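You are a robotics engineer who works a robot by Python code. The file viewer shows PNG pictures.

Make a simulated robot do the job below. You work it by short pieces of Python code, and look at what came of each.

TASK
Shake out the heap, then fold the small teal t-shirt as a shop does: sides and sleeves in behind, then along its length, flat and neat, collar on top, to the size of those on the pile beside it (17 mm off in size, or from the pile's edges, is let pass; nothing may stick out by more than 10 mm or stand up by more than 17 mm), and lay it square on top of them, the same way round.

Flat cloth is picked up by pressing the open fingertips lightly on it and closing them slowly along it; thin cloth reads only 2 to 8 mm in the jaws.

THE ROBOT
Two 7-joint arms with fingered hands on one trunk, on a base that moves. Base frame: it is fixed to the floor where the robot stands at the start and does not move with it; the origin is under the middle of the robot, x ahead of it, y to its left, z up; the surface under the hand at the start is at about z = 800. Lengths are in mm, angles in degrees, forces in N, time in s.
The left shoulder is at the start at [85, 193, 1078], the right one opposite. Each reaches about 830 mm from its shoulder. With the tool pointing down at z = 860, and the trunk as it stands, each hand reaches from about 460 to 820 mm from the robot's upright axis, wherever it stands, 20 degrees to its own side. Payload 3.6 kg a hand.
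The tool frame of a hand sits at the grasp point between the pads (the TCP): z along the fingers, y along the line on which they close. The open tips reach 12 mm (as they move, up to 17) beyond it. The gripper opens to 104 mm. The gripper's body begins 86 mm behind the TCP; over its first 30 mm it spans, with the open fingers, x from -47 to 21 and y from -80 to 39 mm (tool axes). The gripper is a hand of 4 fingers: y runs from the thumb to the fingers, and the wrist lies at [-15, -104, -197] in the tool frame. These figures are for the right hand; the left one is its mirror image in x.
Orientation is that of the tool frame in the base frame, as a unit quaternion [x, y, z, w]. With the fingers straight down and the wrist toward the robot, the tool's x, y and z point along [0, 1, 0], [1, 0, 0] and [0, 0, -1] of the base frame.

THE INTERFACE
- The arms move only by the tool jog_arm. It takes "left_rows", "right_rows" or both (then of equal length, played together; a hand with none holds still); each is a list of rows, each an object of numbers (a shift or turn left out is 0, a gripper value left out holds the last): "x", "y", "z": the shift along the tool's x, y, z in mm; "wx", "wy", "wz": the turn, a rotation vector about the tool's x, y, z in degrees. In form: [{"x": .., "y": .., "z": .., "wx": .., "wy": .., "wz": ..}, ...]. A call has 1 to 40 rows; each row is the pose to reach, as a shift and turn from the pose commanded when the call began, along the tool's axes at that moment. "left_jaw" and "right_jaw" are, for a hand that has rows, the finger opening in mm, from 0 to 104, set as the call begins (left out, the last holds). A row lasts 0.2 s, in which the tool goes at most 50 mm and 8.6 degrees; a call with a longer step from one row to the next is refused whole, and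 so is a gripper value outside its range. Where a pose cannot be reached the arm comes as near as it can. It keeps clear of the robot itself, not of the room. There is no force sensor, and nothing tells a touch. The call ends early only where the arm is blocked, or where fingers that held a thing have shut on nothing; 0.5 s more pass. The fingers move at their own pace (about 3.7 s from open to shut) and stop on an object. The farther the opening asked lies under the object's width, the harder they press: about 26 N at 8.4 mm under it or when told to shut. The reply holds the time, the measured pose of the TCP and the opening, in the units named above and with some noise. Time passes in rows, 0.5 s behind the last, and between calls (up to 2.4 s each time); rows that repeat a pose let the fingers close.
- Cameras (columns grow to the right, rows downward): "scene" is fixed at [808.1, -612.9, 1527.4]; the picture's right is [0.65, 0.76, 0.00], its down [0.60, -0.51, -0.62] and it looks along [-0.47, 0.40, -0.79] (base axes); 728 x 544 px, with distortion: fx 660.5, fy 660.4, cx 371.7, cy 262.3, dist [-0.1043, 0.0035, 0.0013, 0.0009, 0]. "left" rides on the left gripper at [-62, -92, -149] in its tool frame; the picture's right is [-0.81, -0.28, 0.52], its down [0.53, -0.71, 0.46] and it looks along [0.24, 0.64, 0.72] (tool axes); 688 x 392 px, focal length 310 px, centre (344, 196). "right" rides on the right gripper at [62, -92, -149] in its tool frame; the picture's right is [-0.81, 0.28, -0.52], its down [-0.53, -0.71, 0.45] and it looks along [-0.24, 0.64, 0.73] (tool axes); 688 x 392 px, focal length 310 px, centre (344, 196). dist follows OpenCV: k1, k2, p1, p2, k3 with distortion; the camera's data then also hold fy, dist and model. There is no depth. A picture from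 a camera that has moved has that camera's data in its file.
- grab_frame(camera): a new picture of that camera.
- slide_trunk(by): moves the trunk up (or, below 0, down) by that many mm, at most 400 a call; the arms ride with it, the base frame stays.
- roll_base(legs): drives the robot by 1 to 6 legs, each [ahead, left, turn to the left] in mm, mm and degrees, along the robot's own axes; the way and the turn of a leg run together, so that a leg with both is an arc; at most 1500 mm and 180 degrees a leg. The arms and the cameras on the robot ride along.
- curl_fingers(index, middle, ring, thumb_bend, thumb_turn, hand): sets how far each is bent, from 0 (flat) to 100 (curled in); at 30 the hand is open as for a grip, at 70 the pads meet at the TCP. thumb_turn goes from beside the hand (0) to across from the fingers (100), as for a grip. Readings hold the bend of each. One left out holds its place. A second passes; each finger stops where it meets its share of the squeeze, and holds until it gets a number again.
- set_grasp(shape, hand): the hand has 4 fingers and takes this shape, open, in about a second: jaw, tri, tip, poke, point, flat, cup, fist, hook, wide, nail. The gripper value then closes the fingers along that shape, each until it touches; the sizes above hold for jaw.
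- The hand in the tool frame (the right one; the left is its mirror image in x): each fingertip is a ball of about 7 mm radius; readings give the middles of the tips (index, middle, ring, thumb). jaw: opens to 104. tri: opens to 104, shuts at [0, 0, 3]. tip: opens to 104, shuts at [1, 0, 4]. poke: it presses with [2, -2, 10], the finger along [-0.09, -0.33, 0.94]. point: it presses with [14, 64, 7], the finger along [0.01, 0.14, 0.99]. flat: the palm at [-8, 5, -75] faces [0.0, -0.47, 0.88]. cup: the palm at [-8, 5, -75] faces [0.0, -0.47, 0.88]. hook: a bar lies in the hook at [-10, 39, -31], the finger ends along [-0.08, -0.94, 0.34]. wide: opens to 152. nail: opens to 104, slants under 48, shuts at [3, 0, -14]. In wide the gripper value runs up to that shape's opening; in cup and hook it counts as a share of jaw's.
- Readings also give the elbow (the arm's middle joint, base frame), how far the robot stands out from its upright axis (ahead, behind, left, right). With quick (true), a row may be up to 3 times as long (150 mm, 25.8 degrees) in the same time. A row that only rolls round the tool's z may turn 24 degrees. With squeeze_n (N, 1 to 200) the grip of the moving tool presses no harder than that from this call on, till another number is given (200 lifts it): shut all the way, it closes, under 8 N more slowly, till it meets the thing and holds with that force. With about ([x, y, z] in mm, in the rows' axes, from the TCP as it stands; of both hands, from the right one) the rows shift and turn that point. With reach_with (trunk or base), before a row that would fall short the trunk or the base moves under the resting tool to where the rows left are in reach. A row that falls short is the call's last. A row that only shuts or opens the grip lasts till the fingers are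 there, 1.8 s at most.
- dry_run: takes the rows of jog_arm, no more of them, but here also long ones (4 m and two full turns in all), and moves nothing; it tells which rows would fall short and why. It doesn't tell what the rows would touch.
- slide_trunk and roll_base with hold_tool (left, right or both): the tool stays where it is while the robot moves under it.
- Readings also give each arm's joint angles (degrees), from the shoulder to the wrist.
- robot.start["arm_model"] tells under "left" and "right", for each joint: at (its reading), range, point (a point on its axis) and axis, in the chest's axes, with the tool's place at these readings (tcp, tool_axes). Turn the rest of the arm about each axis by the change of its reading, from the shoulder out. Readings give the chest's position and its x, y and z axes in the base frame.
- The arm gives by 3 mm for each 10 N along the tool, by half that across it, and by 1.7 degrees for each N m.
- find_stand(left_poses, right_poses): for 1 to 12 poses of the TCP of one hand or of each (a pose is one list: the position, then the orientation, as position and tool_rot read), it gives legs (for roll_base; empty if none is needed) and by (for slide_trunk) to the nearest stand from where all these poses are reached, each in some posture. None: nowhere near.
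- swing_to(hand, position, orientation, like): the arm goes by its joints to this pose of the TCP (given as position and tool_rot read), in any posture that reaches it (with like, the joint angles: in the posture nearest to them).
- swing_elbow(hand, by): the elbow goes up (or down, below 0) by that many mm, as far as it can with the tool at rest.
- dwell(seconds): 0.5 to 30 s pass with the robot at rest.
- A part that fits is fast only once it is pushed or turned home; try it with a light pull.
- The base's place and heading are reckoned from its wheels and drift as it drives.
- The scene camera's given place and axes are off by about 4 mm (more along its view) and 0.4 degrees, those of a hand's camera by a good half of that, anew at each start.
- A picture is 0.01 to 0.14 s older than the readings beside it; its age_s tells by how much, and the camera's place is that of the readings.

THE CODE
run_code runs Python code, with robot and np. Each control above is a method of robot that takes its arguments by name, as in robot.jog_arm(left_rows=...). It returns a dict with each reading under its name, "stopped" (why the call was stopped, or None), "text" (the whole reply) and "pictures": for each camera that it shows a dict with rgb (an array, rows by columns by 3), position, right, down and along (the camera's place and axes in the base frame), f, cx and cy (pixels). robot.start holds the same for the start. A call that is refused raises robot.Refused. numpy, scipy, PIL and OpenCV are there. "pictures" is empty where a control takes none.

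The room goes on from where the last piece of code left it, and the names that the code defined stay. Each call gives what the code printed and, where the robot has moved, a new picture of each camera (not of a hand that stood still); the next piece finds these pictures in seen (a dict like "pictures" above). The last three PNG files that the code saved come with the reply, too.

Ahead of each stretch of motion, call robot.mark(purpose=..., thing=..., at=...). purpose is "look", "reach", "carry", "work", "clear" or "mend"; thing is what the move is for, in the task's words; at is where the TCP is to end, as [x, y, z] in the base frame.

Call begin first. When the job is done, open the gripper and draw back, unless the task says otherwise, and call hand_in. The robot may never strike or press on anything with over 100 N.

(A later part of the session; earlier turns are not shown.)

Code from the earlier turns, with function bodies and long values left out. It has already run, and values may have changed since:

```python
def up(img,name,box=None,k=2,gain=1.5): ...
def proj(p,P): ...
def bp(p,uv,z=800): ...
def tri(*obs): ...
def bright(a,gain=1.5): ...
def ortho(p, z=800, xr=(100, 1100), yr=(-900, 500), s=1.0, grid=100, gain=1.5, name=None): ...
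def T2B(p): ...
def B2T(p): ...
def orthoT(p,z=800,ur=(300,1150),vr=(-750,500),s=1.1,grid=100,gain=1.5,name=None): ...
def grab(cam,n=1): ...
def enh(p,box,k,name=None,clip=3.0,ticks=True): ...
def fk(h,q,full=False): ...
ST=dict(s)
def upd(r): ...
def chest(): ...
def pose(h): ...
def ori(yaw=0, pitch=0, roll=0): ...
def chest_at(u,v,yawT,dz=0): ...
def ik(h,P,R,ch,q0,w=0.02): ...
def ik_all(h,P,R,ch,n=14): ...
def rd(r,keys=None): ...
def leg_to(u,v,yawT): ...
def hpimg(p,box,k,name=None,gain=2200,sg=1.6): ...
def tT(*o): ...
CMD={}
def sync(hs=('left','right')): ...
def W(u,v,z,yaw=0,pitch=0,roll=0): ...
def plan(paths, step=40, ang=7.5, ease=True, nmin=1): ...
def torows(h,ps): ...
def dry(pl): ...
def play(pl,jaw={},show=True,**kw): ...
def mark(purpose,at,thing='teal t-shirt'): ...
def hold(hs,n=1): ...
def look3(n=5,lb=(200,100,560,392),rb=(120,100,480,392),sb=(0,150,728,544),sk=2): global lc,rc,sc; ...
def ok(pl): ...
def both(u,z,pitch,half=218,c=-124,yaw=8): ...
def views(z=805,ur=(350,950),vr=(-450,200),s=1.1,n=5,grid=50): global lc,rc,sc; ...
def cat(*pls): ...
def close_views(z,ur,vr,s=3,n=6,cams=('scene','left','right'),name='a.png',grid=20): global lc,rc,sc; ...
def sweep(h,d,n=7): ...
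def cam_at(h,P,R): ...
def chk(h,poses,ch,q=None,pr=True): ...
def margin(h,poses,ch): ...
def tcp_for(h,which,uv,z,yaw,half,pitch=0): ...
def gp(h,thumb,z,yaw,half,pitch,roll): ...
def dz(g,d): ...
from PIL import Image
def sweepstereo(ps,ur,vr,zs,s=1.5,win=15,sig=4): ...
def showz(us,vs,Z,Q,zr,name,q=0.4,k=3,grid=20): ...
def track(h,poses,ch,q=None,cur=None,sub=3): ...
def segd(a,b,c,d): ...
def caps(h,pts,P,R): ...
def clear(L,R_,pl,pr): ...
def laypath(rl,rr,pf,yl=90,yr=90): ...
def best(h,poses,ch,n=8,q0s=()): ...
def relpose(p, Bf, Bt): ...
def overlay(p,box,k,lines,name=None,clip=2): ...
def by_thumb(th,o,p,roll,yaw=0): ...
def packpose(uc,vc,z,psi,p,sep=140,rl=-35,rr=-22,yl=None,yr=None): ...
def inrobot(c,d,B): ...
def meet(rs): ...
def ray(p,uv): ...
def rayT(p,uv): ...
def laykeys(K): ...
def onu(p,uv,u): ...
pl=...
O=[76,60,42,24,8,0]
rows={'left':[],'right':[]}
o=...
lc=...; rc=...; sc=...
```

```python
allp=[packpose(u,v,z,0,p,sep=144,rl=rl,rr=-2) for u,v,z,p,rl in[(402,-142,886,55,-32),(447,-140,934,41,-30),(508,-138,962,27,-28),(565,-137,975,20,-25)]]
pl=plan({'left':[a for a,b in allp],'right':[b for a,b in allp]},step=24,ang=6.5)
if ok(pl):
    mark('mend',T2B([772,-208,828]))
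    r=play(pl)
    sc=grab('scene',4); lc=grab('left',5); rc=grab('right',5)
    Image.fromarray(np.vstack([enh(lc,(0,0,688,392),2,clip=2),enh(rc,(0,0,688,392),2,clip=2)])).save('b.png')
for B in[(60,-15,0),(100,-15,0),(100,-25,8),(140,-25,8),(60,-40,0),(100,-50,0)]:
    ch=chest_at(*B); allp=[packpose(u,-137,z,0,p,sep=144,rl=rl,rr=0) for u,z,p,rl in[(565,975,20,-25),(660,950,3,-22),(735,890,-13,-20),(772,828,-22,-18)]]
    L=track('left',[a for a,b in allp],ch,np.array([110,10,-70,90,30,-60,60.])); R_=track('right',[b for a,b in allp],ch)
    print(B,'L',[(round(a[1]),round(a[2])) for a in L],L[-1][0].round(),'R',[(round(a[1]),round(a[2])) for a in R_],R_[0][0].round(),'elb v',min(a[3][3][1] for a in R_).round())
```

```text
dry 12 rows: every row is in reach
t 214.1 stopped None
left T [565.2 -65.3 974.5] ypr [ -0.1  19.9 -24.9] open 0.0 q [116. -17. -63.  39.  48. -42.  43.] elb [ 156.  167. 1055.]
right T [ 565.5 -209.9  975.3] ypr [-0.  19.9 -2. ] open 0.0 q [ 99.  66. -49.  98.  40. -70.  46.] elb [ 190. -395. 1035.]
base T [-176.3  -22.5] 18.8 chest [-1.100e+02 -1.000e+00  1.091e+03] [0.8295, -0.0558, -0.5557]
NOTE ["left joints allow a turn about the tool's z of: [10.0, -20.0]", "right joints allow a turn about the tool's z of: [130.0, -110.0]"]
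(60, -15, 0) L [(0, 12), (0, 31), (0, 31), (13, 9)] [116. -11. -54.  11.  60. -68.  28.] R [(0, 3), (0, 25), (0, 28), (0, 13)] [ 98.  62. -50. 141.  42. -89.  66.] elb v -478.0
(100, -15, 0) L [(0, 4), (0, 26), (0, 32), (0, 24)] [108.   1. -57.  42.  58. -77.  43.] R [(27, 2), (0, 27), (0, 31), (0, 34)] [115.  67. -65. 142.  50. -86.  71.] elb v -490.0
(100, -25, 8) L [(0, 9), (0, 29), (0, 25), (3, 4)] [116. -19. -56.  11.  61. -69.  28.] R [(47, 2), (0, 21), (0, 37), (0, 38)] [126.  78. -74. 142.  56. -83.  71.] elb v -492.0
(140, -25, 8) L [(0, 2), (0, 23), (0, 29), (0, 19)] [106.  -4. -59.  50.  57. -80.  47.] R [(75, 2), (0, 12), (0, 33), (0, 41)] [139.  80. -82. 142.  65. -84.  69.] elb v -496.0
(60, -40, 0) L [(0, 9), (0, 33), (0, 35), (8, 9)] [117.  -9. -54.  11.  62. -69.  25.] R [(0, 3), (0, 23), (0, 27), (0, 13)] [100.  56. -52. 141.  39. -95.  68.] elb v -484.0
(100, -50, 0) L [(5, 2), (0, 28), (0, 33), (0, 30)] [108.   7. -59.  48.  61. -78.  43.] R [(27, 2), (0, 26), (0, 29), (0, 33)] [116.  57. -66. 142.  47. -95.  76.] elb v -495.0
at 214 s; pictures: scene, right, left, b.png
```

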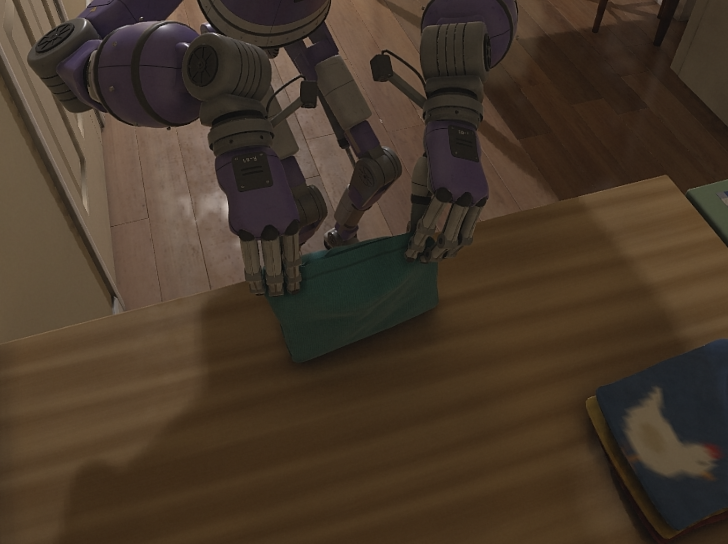

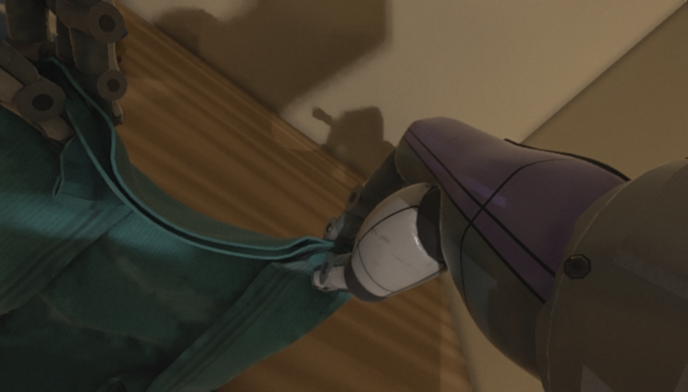

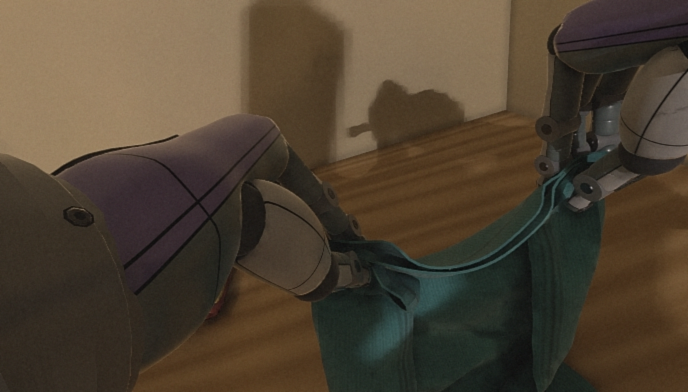

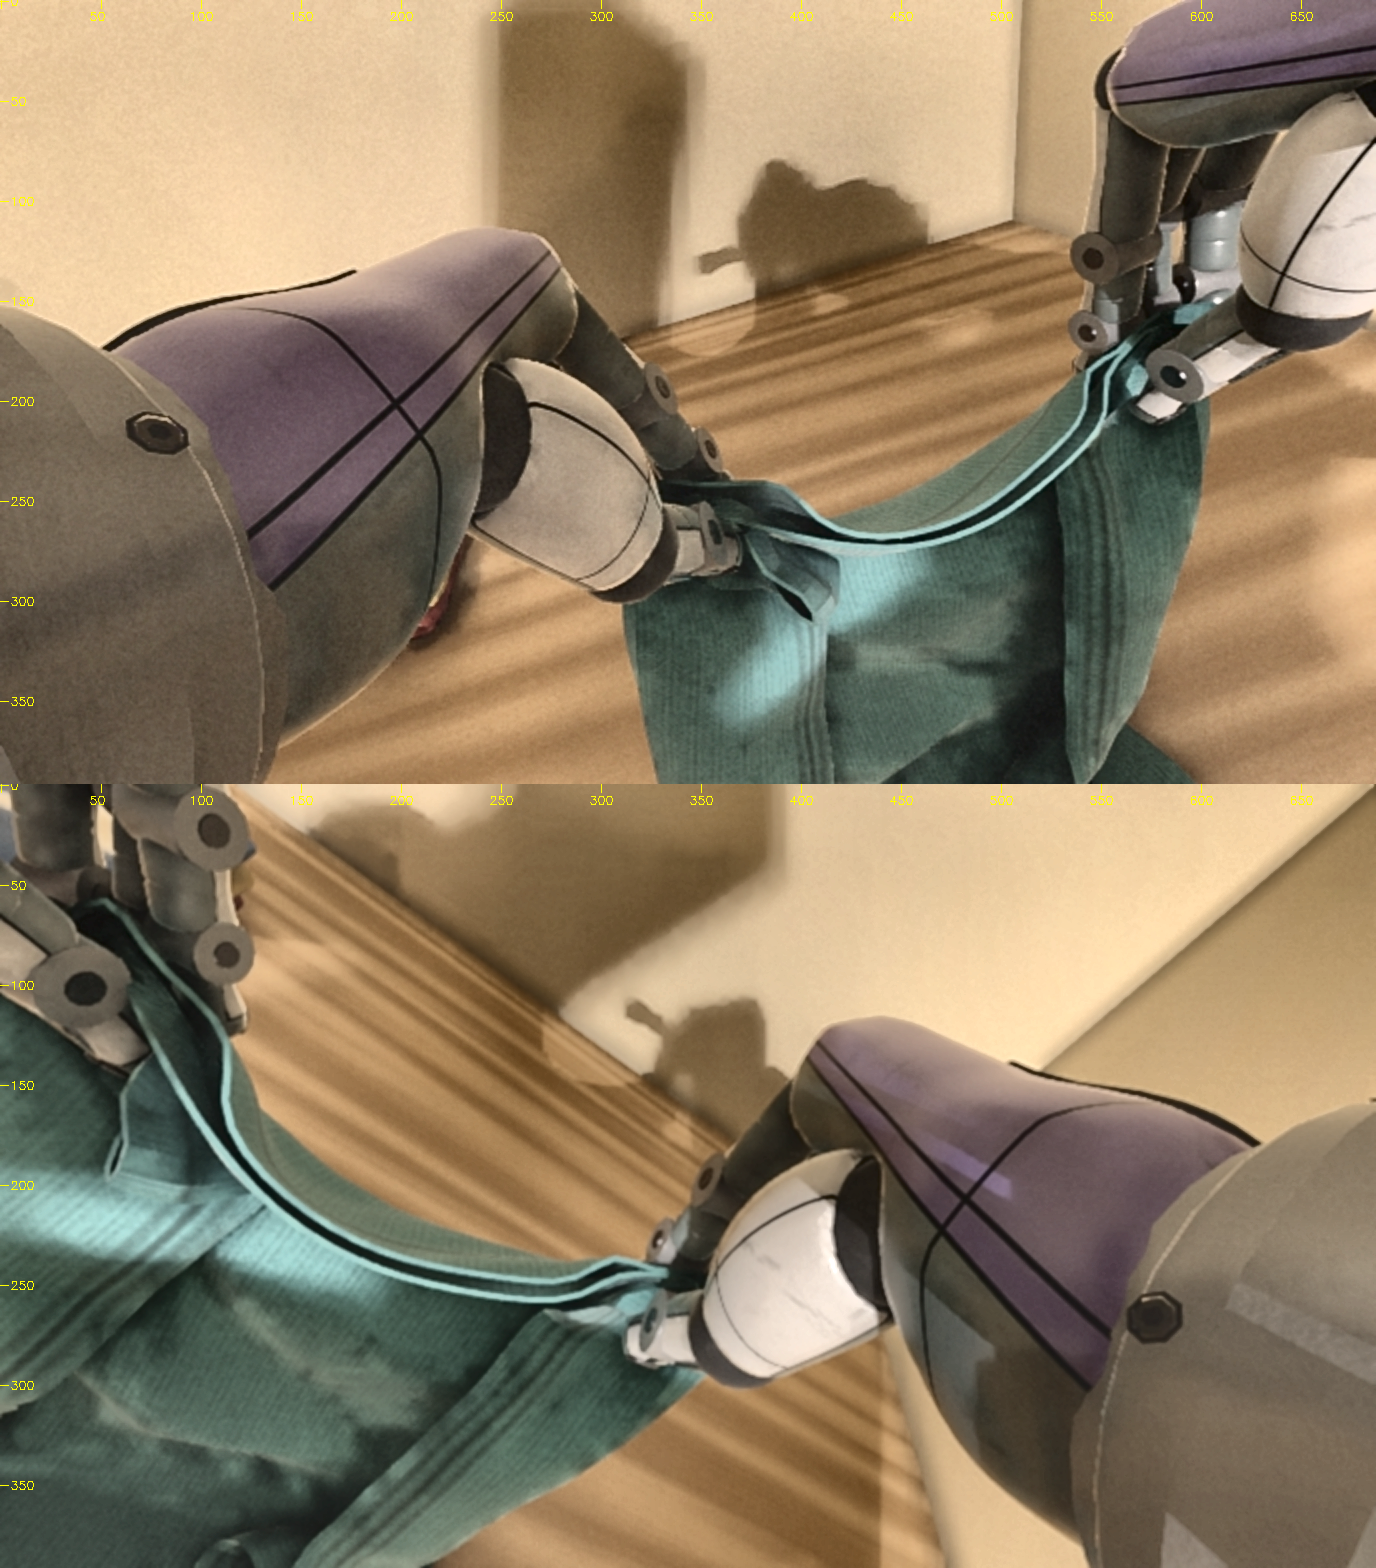

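```python
r=robot.roll_base(legs=[leg_to(-120,-22.5,18.8)]); upd(r); sync()
r=robot.roll_base(legs=[leg_to(100,-25,2)],hold_tool='both'); upd(r); sync(); rd(r)
allp=[packpose(u,-137,z,0,p,sep=146,rl=rl,rr=0) for u,z,p,rl in[(680,945,2,-22),(738,892,-12,-20),(770,845,-20,-18),(776,830,-22,-18)]]
pl=plan({'left':[a for a,b in allp],'right':[b for a,b in allp]},step=24,ang=6.5)
if ok(pl):
    r=play(pl)
sc=grab('scene',4); lc=grab('left',5); rc=grab('right',5)
Image.fromarray(np.vstack([enh(lc,(0,0,688,392),2,clip=2),enh(rc,(0,0,688,392),2,clip=2)])).save('b.png')
orthoT(sc,z=812,ur=(340,840),vr=(-300,20),s=2,grid=20,gain=2.6,name='a.png');
```

```text
t 221.1 stopped None
left T [625.9 -64.2 974.5] ypr [  0.2  19.8 -25.1] open 0.0 q [100.  27. -61. 128.  27. -87.  84.] elb [453. 293. 975.]
right T [ 626.9 -209.1  975. ] ypr [-0.  19.9 -2.1] open 0.0 q [ 98.  60. -50. 139.  39. -92.  64.] elb [ 373. -472. 1022.]
base T [106.7 -26. ] 1.8 chest [ 175.  -26. 1091.] [0.7788, -0.2905, -0.5559]
dry 11 rows: every row is in reach
t 223.8 stopped None
left T [775.7 -64.1 831. ] ypr [ -0.2 -21.9 -18.3] open 0.0 q [109.  -1. -58.  40.  60. -76.  41.] elb [ 491.  146. 1017.]
right T [ 776.  -209.3  829.7] ypr [  0.4 -22.2  -0. ] open 0.0 q [107.  26. -58.  56.  57. -88.  25.] elb [ 485. -324. 1009.]
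base T [106.7 -26. ] 1.8 chest [ 175.  -26. 1090.] [0.7786, -0.2905, -0.5562]
NOTE ["left joints allow a turn about the tool's z of: [40.0, -20.0]", "right joints allow a turn about the tool's z of: [60.0, -40.0]"]
at 224 s; pictures: scene, right, left, b.png, a.png
```

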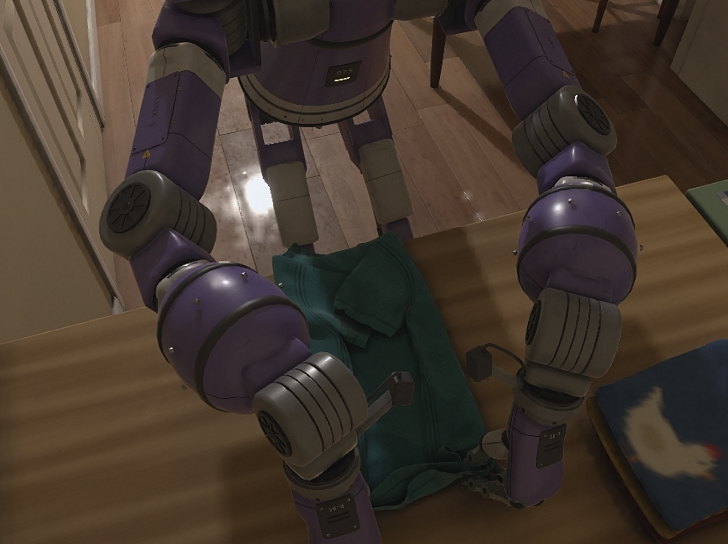

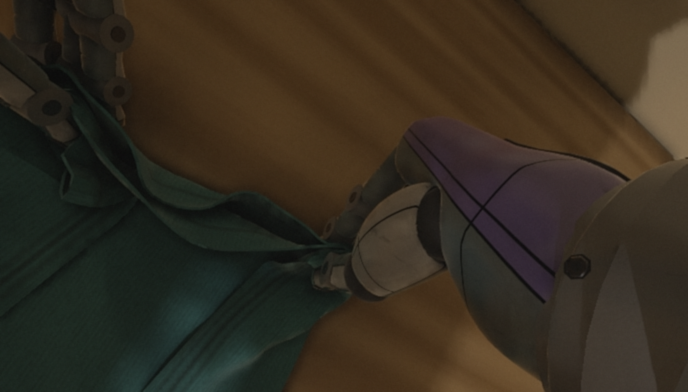

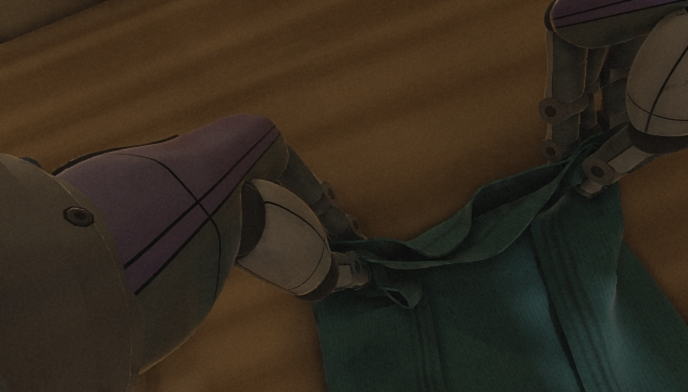

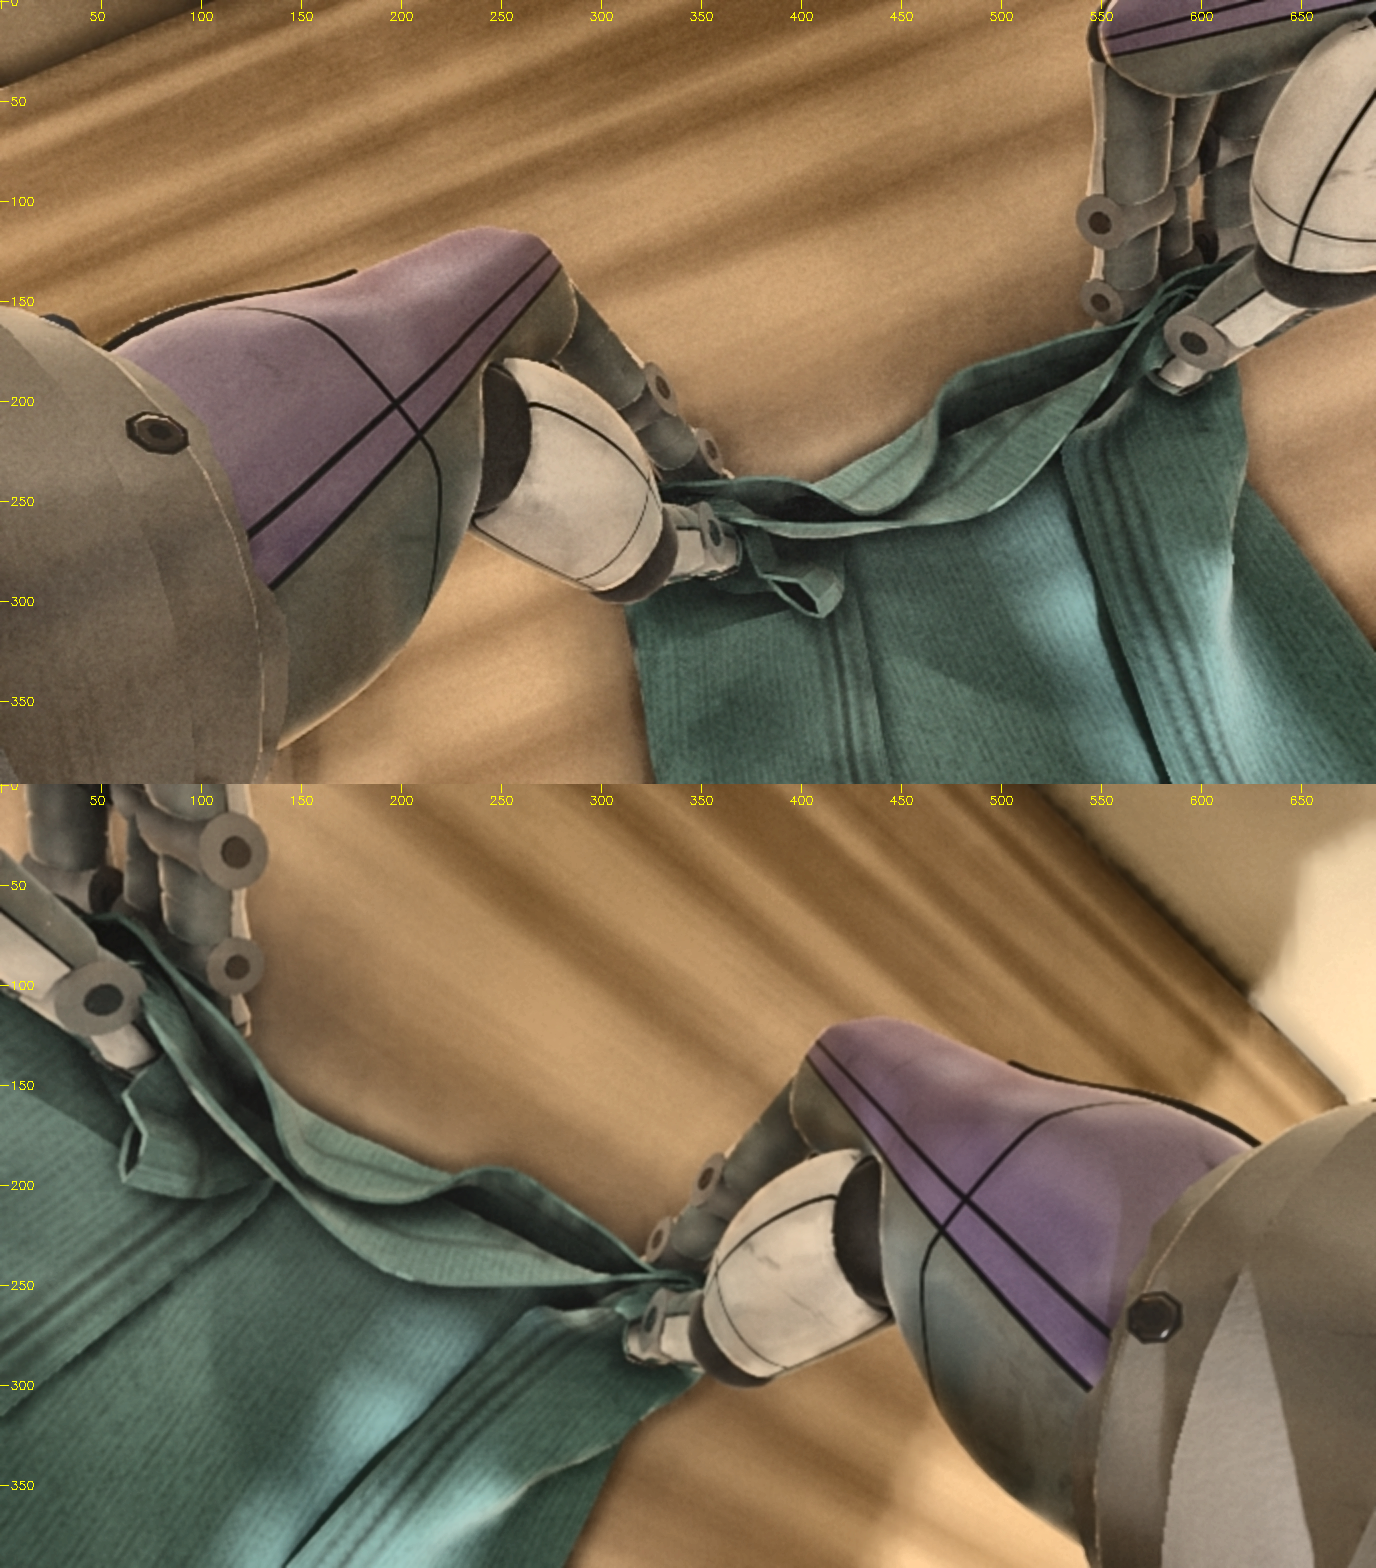

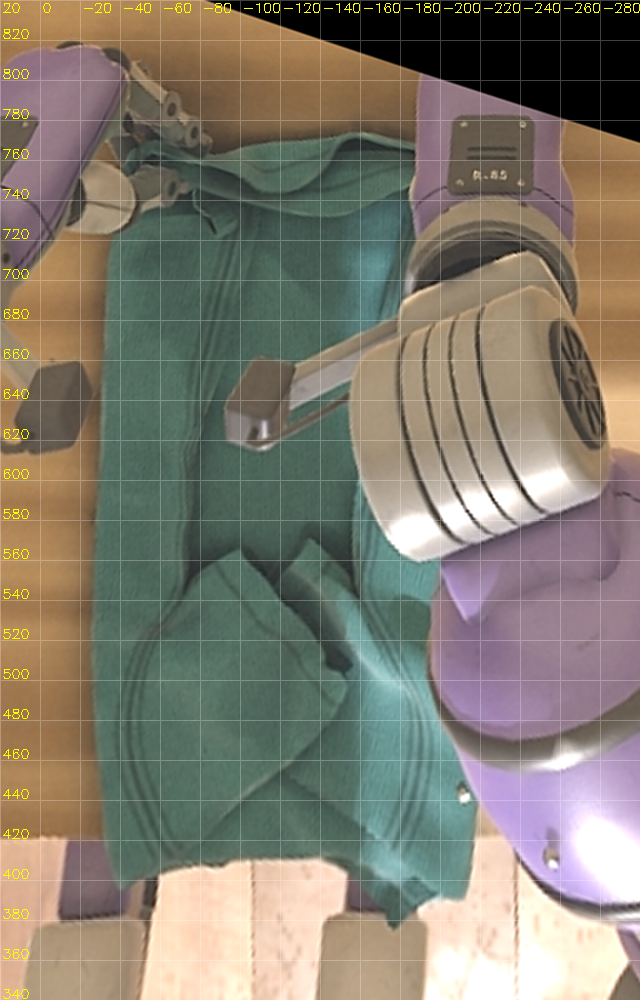

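```python
p1=plan({'left':[W(778,-66,828,0,-12,-14)],'right':[W(778,-208,828,0,-12,0)]},step=3,ang=2,ease=False)
p2=plan({'left':[W(798,-70,825,0,0,-10),W(822,-72,823,0,10,-8),W(824,-66,850,0,12,-10),W(780,-30,900,-10,8,-12),W(690,0,915,-25,0,-10)],
         'right':[W(798,-207,825,0,0,1),W(822,-207,823,0,10,3),W(824,-212,850,0,12,5),W(780,-250,900,10,8,8),W(690,-290,915,25,0,8)]},step=22)
pl=cat(p1,p2)
if ok(pl):
    r=play(pl,jaw={'left':30,'right':30})
    sc=grab('scene',5); lc=grab('left',5); rc=grab('right',5)
    Image.fromarray(np.hstack([orthoT(p,z=808,ur=(340,840),vr=(-280,10),s=2,grid=20,gain=2.6) for p in (sc,lc,rc)])).save('a.png')
```

```text
dry 22 rows: every row is in reach
t 228.9 stopped None
left T [6.897e+02 3.000e-01 9.150e+02] ypr [-24.7  -0.  -10.1] open 30.7 q [108.  31. -64.  98.  64. -74.  39.] elb [ 455.  312. 1016.]
right T [ 690.  -289.6  914.6] ypr [24.8  0.3  8. ] open 29.8 q [ 97.  64. -49.  97.  84. -70.   7.] elb [ 358. -482. 1025.]
base T [106.7 -26. ] 1.8 chest [ 175.  -26. 1090.] [0.7786, -0.2904, -0.5562]
NOTE ["left joints allow a turn about the tool's z of: [100.0, -140.0]", "right joints allow a turn about the tool's z of: [170.0, -90.0]"]
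at 229 s; pictures: scene, right, left, a.png
```

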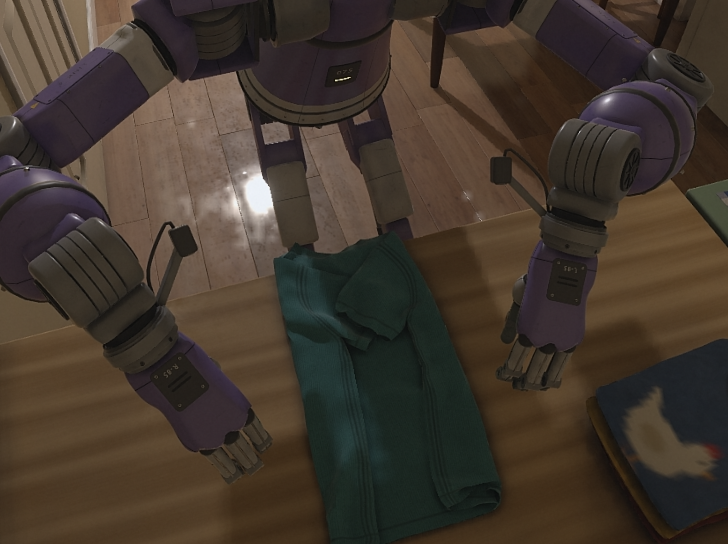

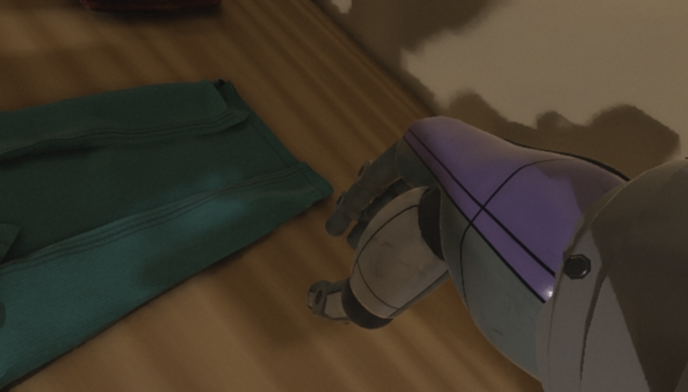

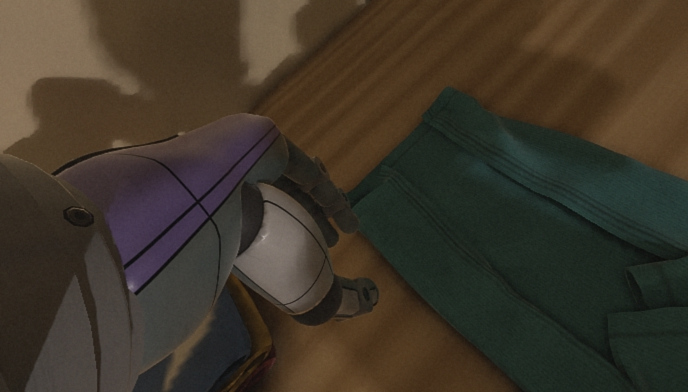

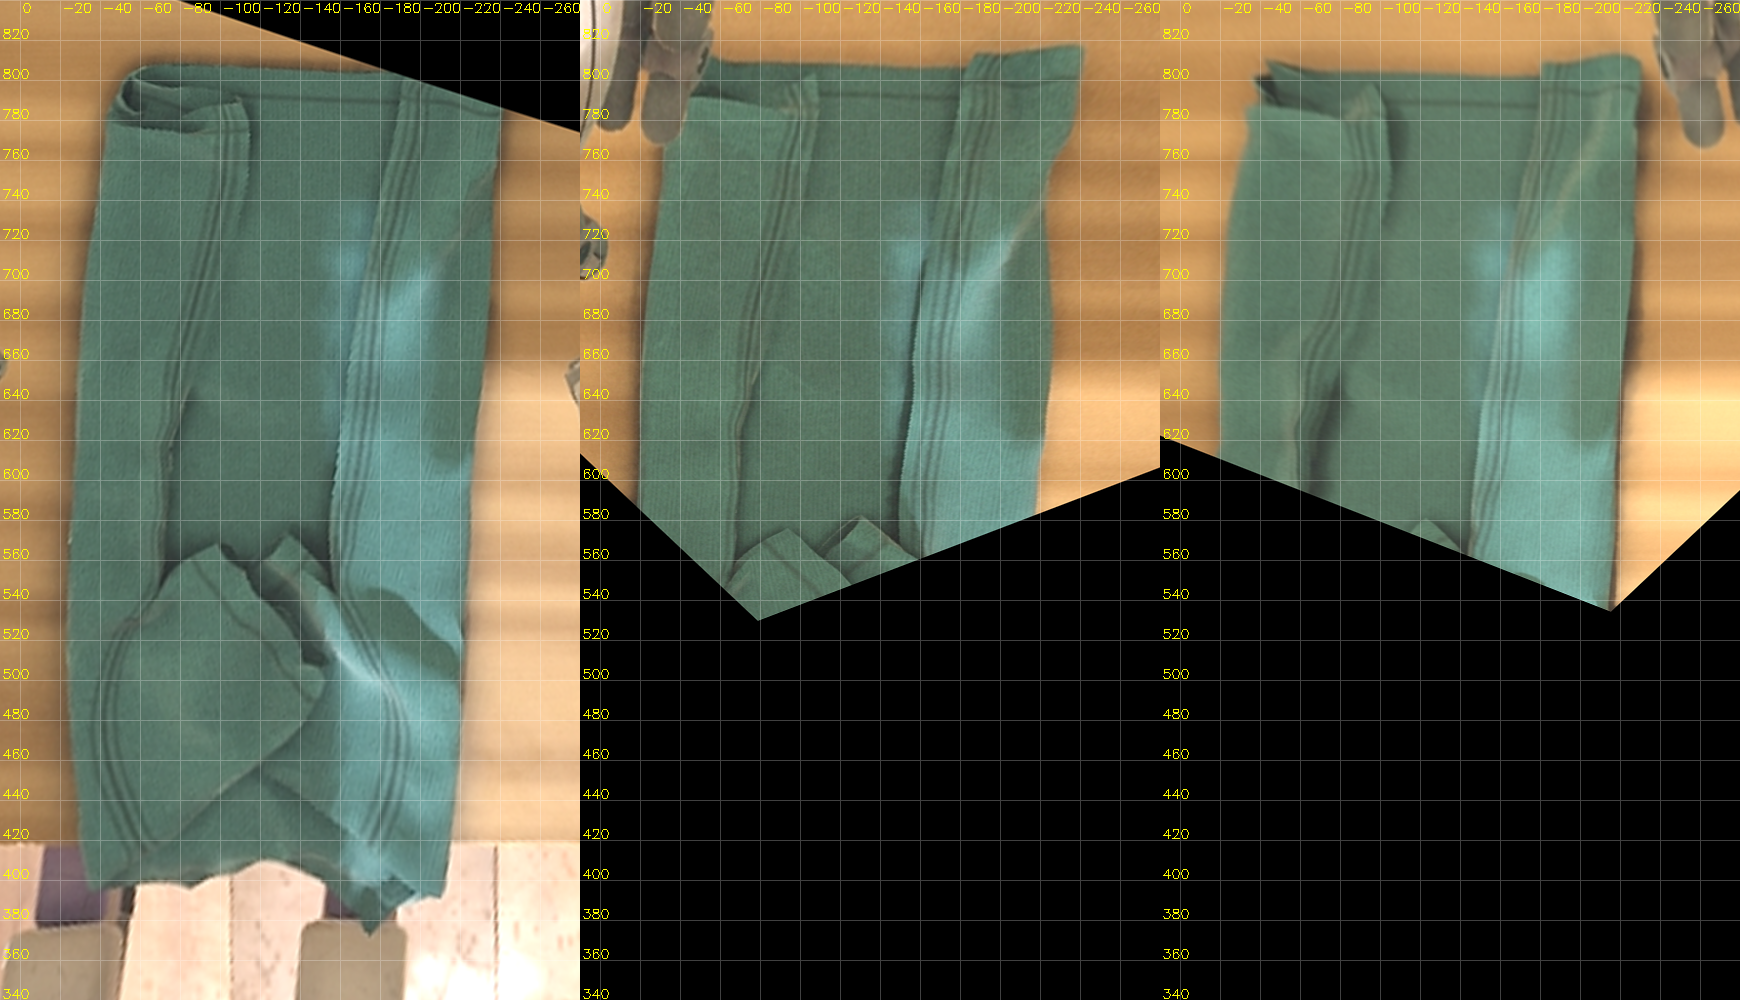

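```python
sc=grab('scene',10); lc=grab('left',12); rc=grab('right',12)
print(B2T(lc['position']).round(),B2T(rc['position']).round())
Image.fromarray(np.hstack([orthoT(p,z=808,ur=(540,830),vr=(-250,0),s=3.5,grid=20,gain=3) for p in (lc,rc)])).save('a.png')
o=sweepstereo([lc,rc],(560,830),(-250,0),np.arange(796,835,0.5),s=1.5,win=22,sig=3); showz(*o,(798,830),'b.png',q=0.25,k=3,grid=10)
enh(sc,(250,220,530,544),4,'c.png',clip=2.5);
```

```text
[ 591.    7. 1072.] [ 590. -292. 1071.]
at 229 s; pictures: a.png, b.png, c.png
```

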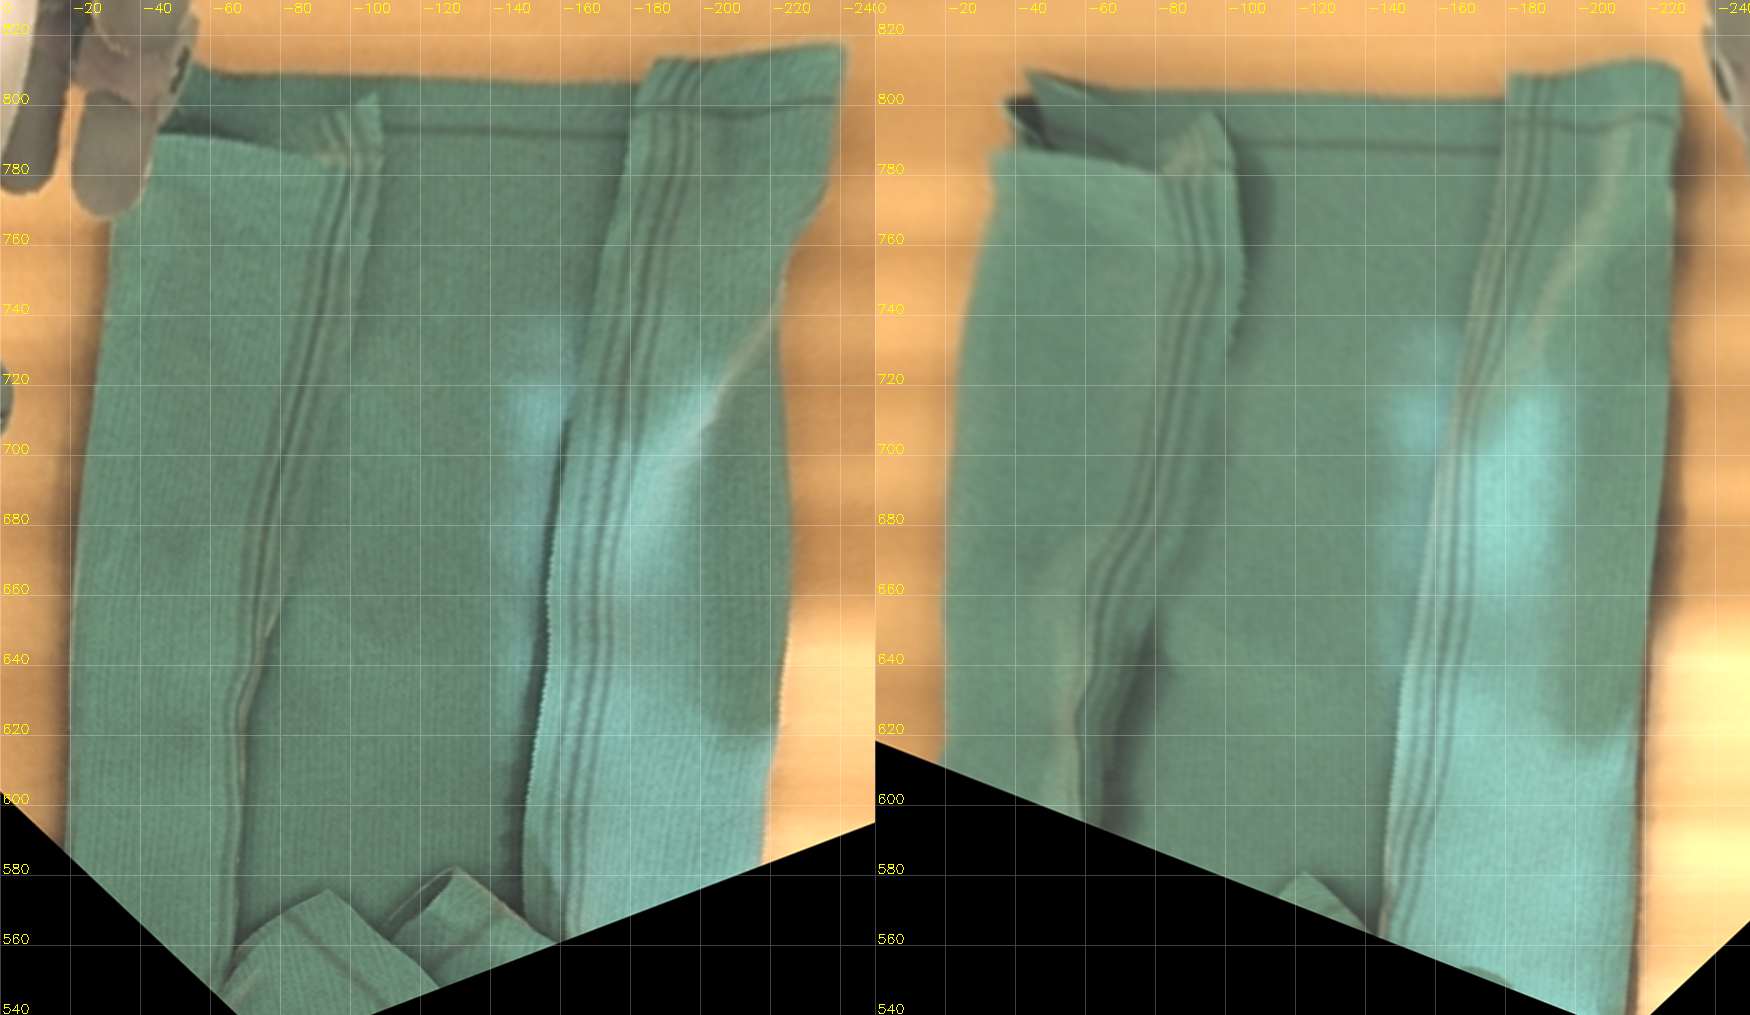

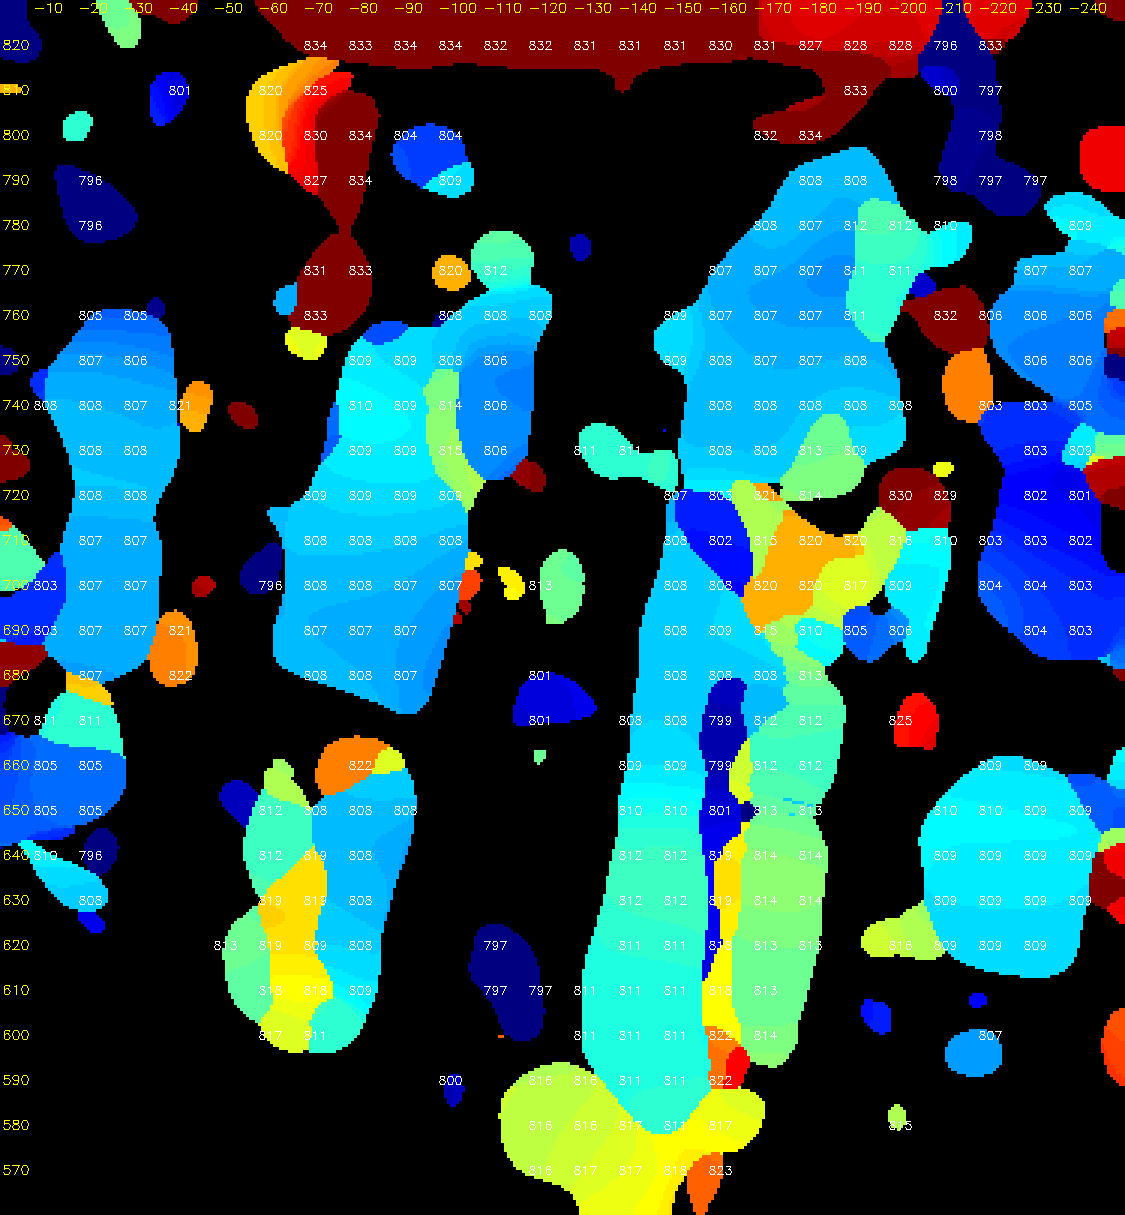

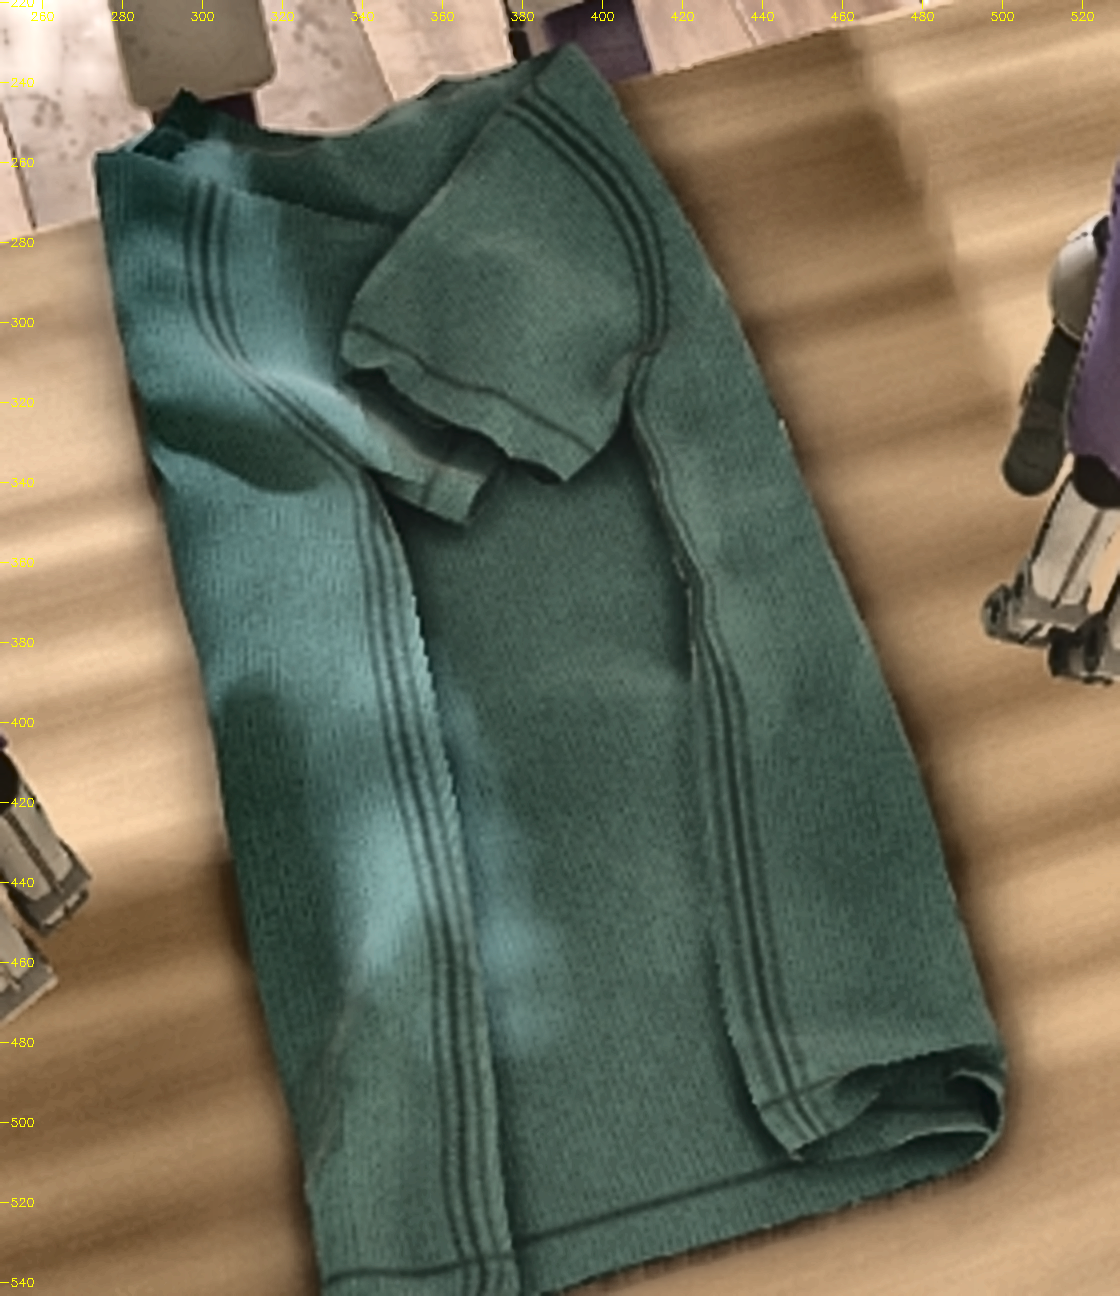

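```python
def tipsT(h,R,tips=None):
    return np.array([B2T(R.apply(t)) for t in (ST[h+'_fingertips'] if tips is None else tips)])
def fpose(h,u,v,zb,yaw,pitch,roll):
    # pose with the middle of the three fingertips over (u,v) and the lowest tip's underside at zb
    t=tipsT(h,ori(yaw,pitch,roll))[:3]; m=t.mean(0)
    return W(u-m[0],v-m[1],zb+7.5-t[:,2].min(),yaw,pitch,roll)
for h,s_ in(('left',-1),('right',1)):
    for rl in(-7,0,7): print(h,rl,tipsT(h,ori(55*s_,-14,rl))[:,2].round(1))
```

```text
left -7 [ -8.1 -10.7  -9.7   2.7]
left 0 [-8.9 -9.5 -6.4  2.7]
left 7 [-9.5 -8.2 -3.   2.7]
right -7 [-10.5  -7.7  -2.4   2.8]
right 0 [-9.9 -9.  -5.6  2.8]
right 7 [ -9.2 -10.3  -8.9   2.8]
at 229 s; pictures: none, as the robot has not moved
```

```python
NOM={'left':[[-6,22,4.2],[11,22,4.2],[27.5,22,0.2],[0,-22.5,2.8]],'right':[[6,22,4.2],[-11,22,4.2],[-27.5,22,0.2],[0,-22.5,2.8]]}
def fpose(h,u,v,zb,yaw,pitch,roll):
    t=tipsT(h,ori(yaw,pitch,roll),NOM[h])[:3]; m=t.mean(0)
    return W(u-m[0],v-m[1],zb+7.5-t[:,2].min(),yaw,pitch,roll)
def fl(u,v,z,yaw=-55): return fpose('left',u,v,z,yaw,-14,-5)
def fr(u,v,z,yaw=50): return fpose('right',u,v,z,yaw,-14,5)
a=plan({'left':[fl(655,-28,835),fl(650,-29,807)],'right':[fr(665,-215,835),fr(660,-213,807)]},step=28)
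b=plan({'left':[fl(650,-88,806.7)],'right':[fr(660,-166,806.7)]},step=11) if False else None
keep=dict(CMD); CMD.update({h:a[h][-1] for h in a})
b=plan({'left':[fl(650,-88,806.7)],'right':[fr(660,-166,806.7)]},step=11)
CMD.update({h:b[h][-1] for h in b})
c=plan({'left':[fl(652,-88,835),fl(690,-20,885,-40)],'right':[fr(662,-166,835),fr(690,-255,885,35)]},step=28)
CMD.update(keep); pl=cat(a,b,c)
R_=track('right',pl['right'],chest_at(106.7,-26,1.8),sub=1); print('elbow v',min(x[3][3][1] for x in R_))
def show(z=809,ur=(340,840),vr=(-280,10),s=2,n=5):
    global sc,lc,rc
    sc=grab('scene',n); lc=grab('left',n); rc=grab('right',n)
    Image.fromarray(np.hstack([orthoT(p,z=z,ur=ur,vr=vr,s=s,grid=20,gain=2.6) for p in (sc,lc,rc)])).save('a.png')
if ok(pl) and min(x[3][3][1] for x in R_)>-535:
    mark('mend',b['left'][-1][0])
    r=play(pl); show()
```

```text
elbow v -481.07006235584197
dry 20 rows: every row is in reach
t 233.9 stopped None
left T [667.1 -14.9 903.2] ypr [-40.2 -13.8  -5.1] open 30.7 q [114.  22. -68.  86.  75. -84.  21.] elb [ 479.  268. 1037.]
right T [ 666.7 -256.9  903.1] ypr [ 35.4 -13.6   5.1] open 29.8 q [103.  54. -53.  94.  82. -87.   3.] elb [ 402. -450. 1024.]
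base T [106.7 -26. ] 1.8 chest [ 175.  -26. 1091.] [0.7789, -0.2906, -0.5558]
NOTE ["left joints allow a turn about the tool's z of: [80.0, -120.0]", "right joints allow a turn about the tool's z of: [160.0, -80.0]"]
at 234 s; pictures: scene, right, left, a.png
```

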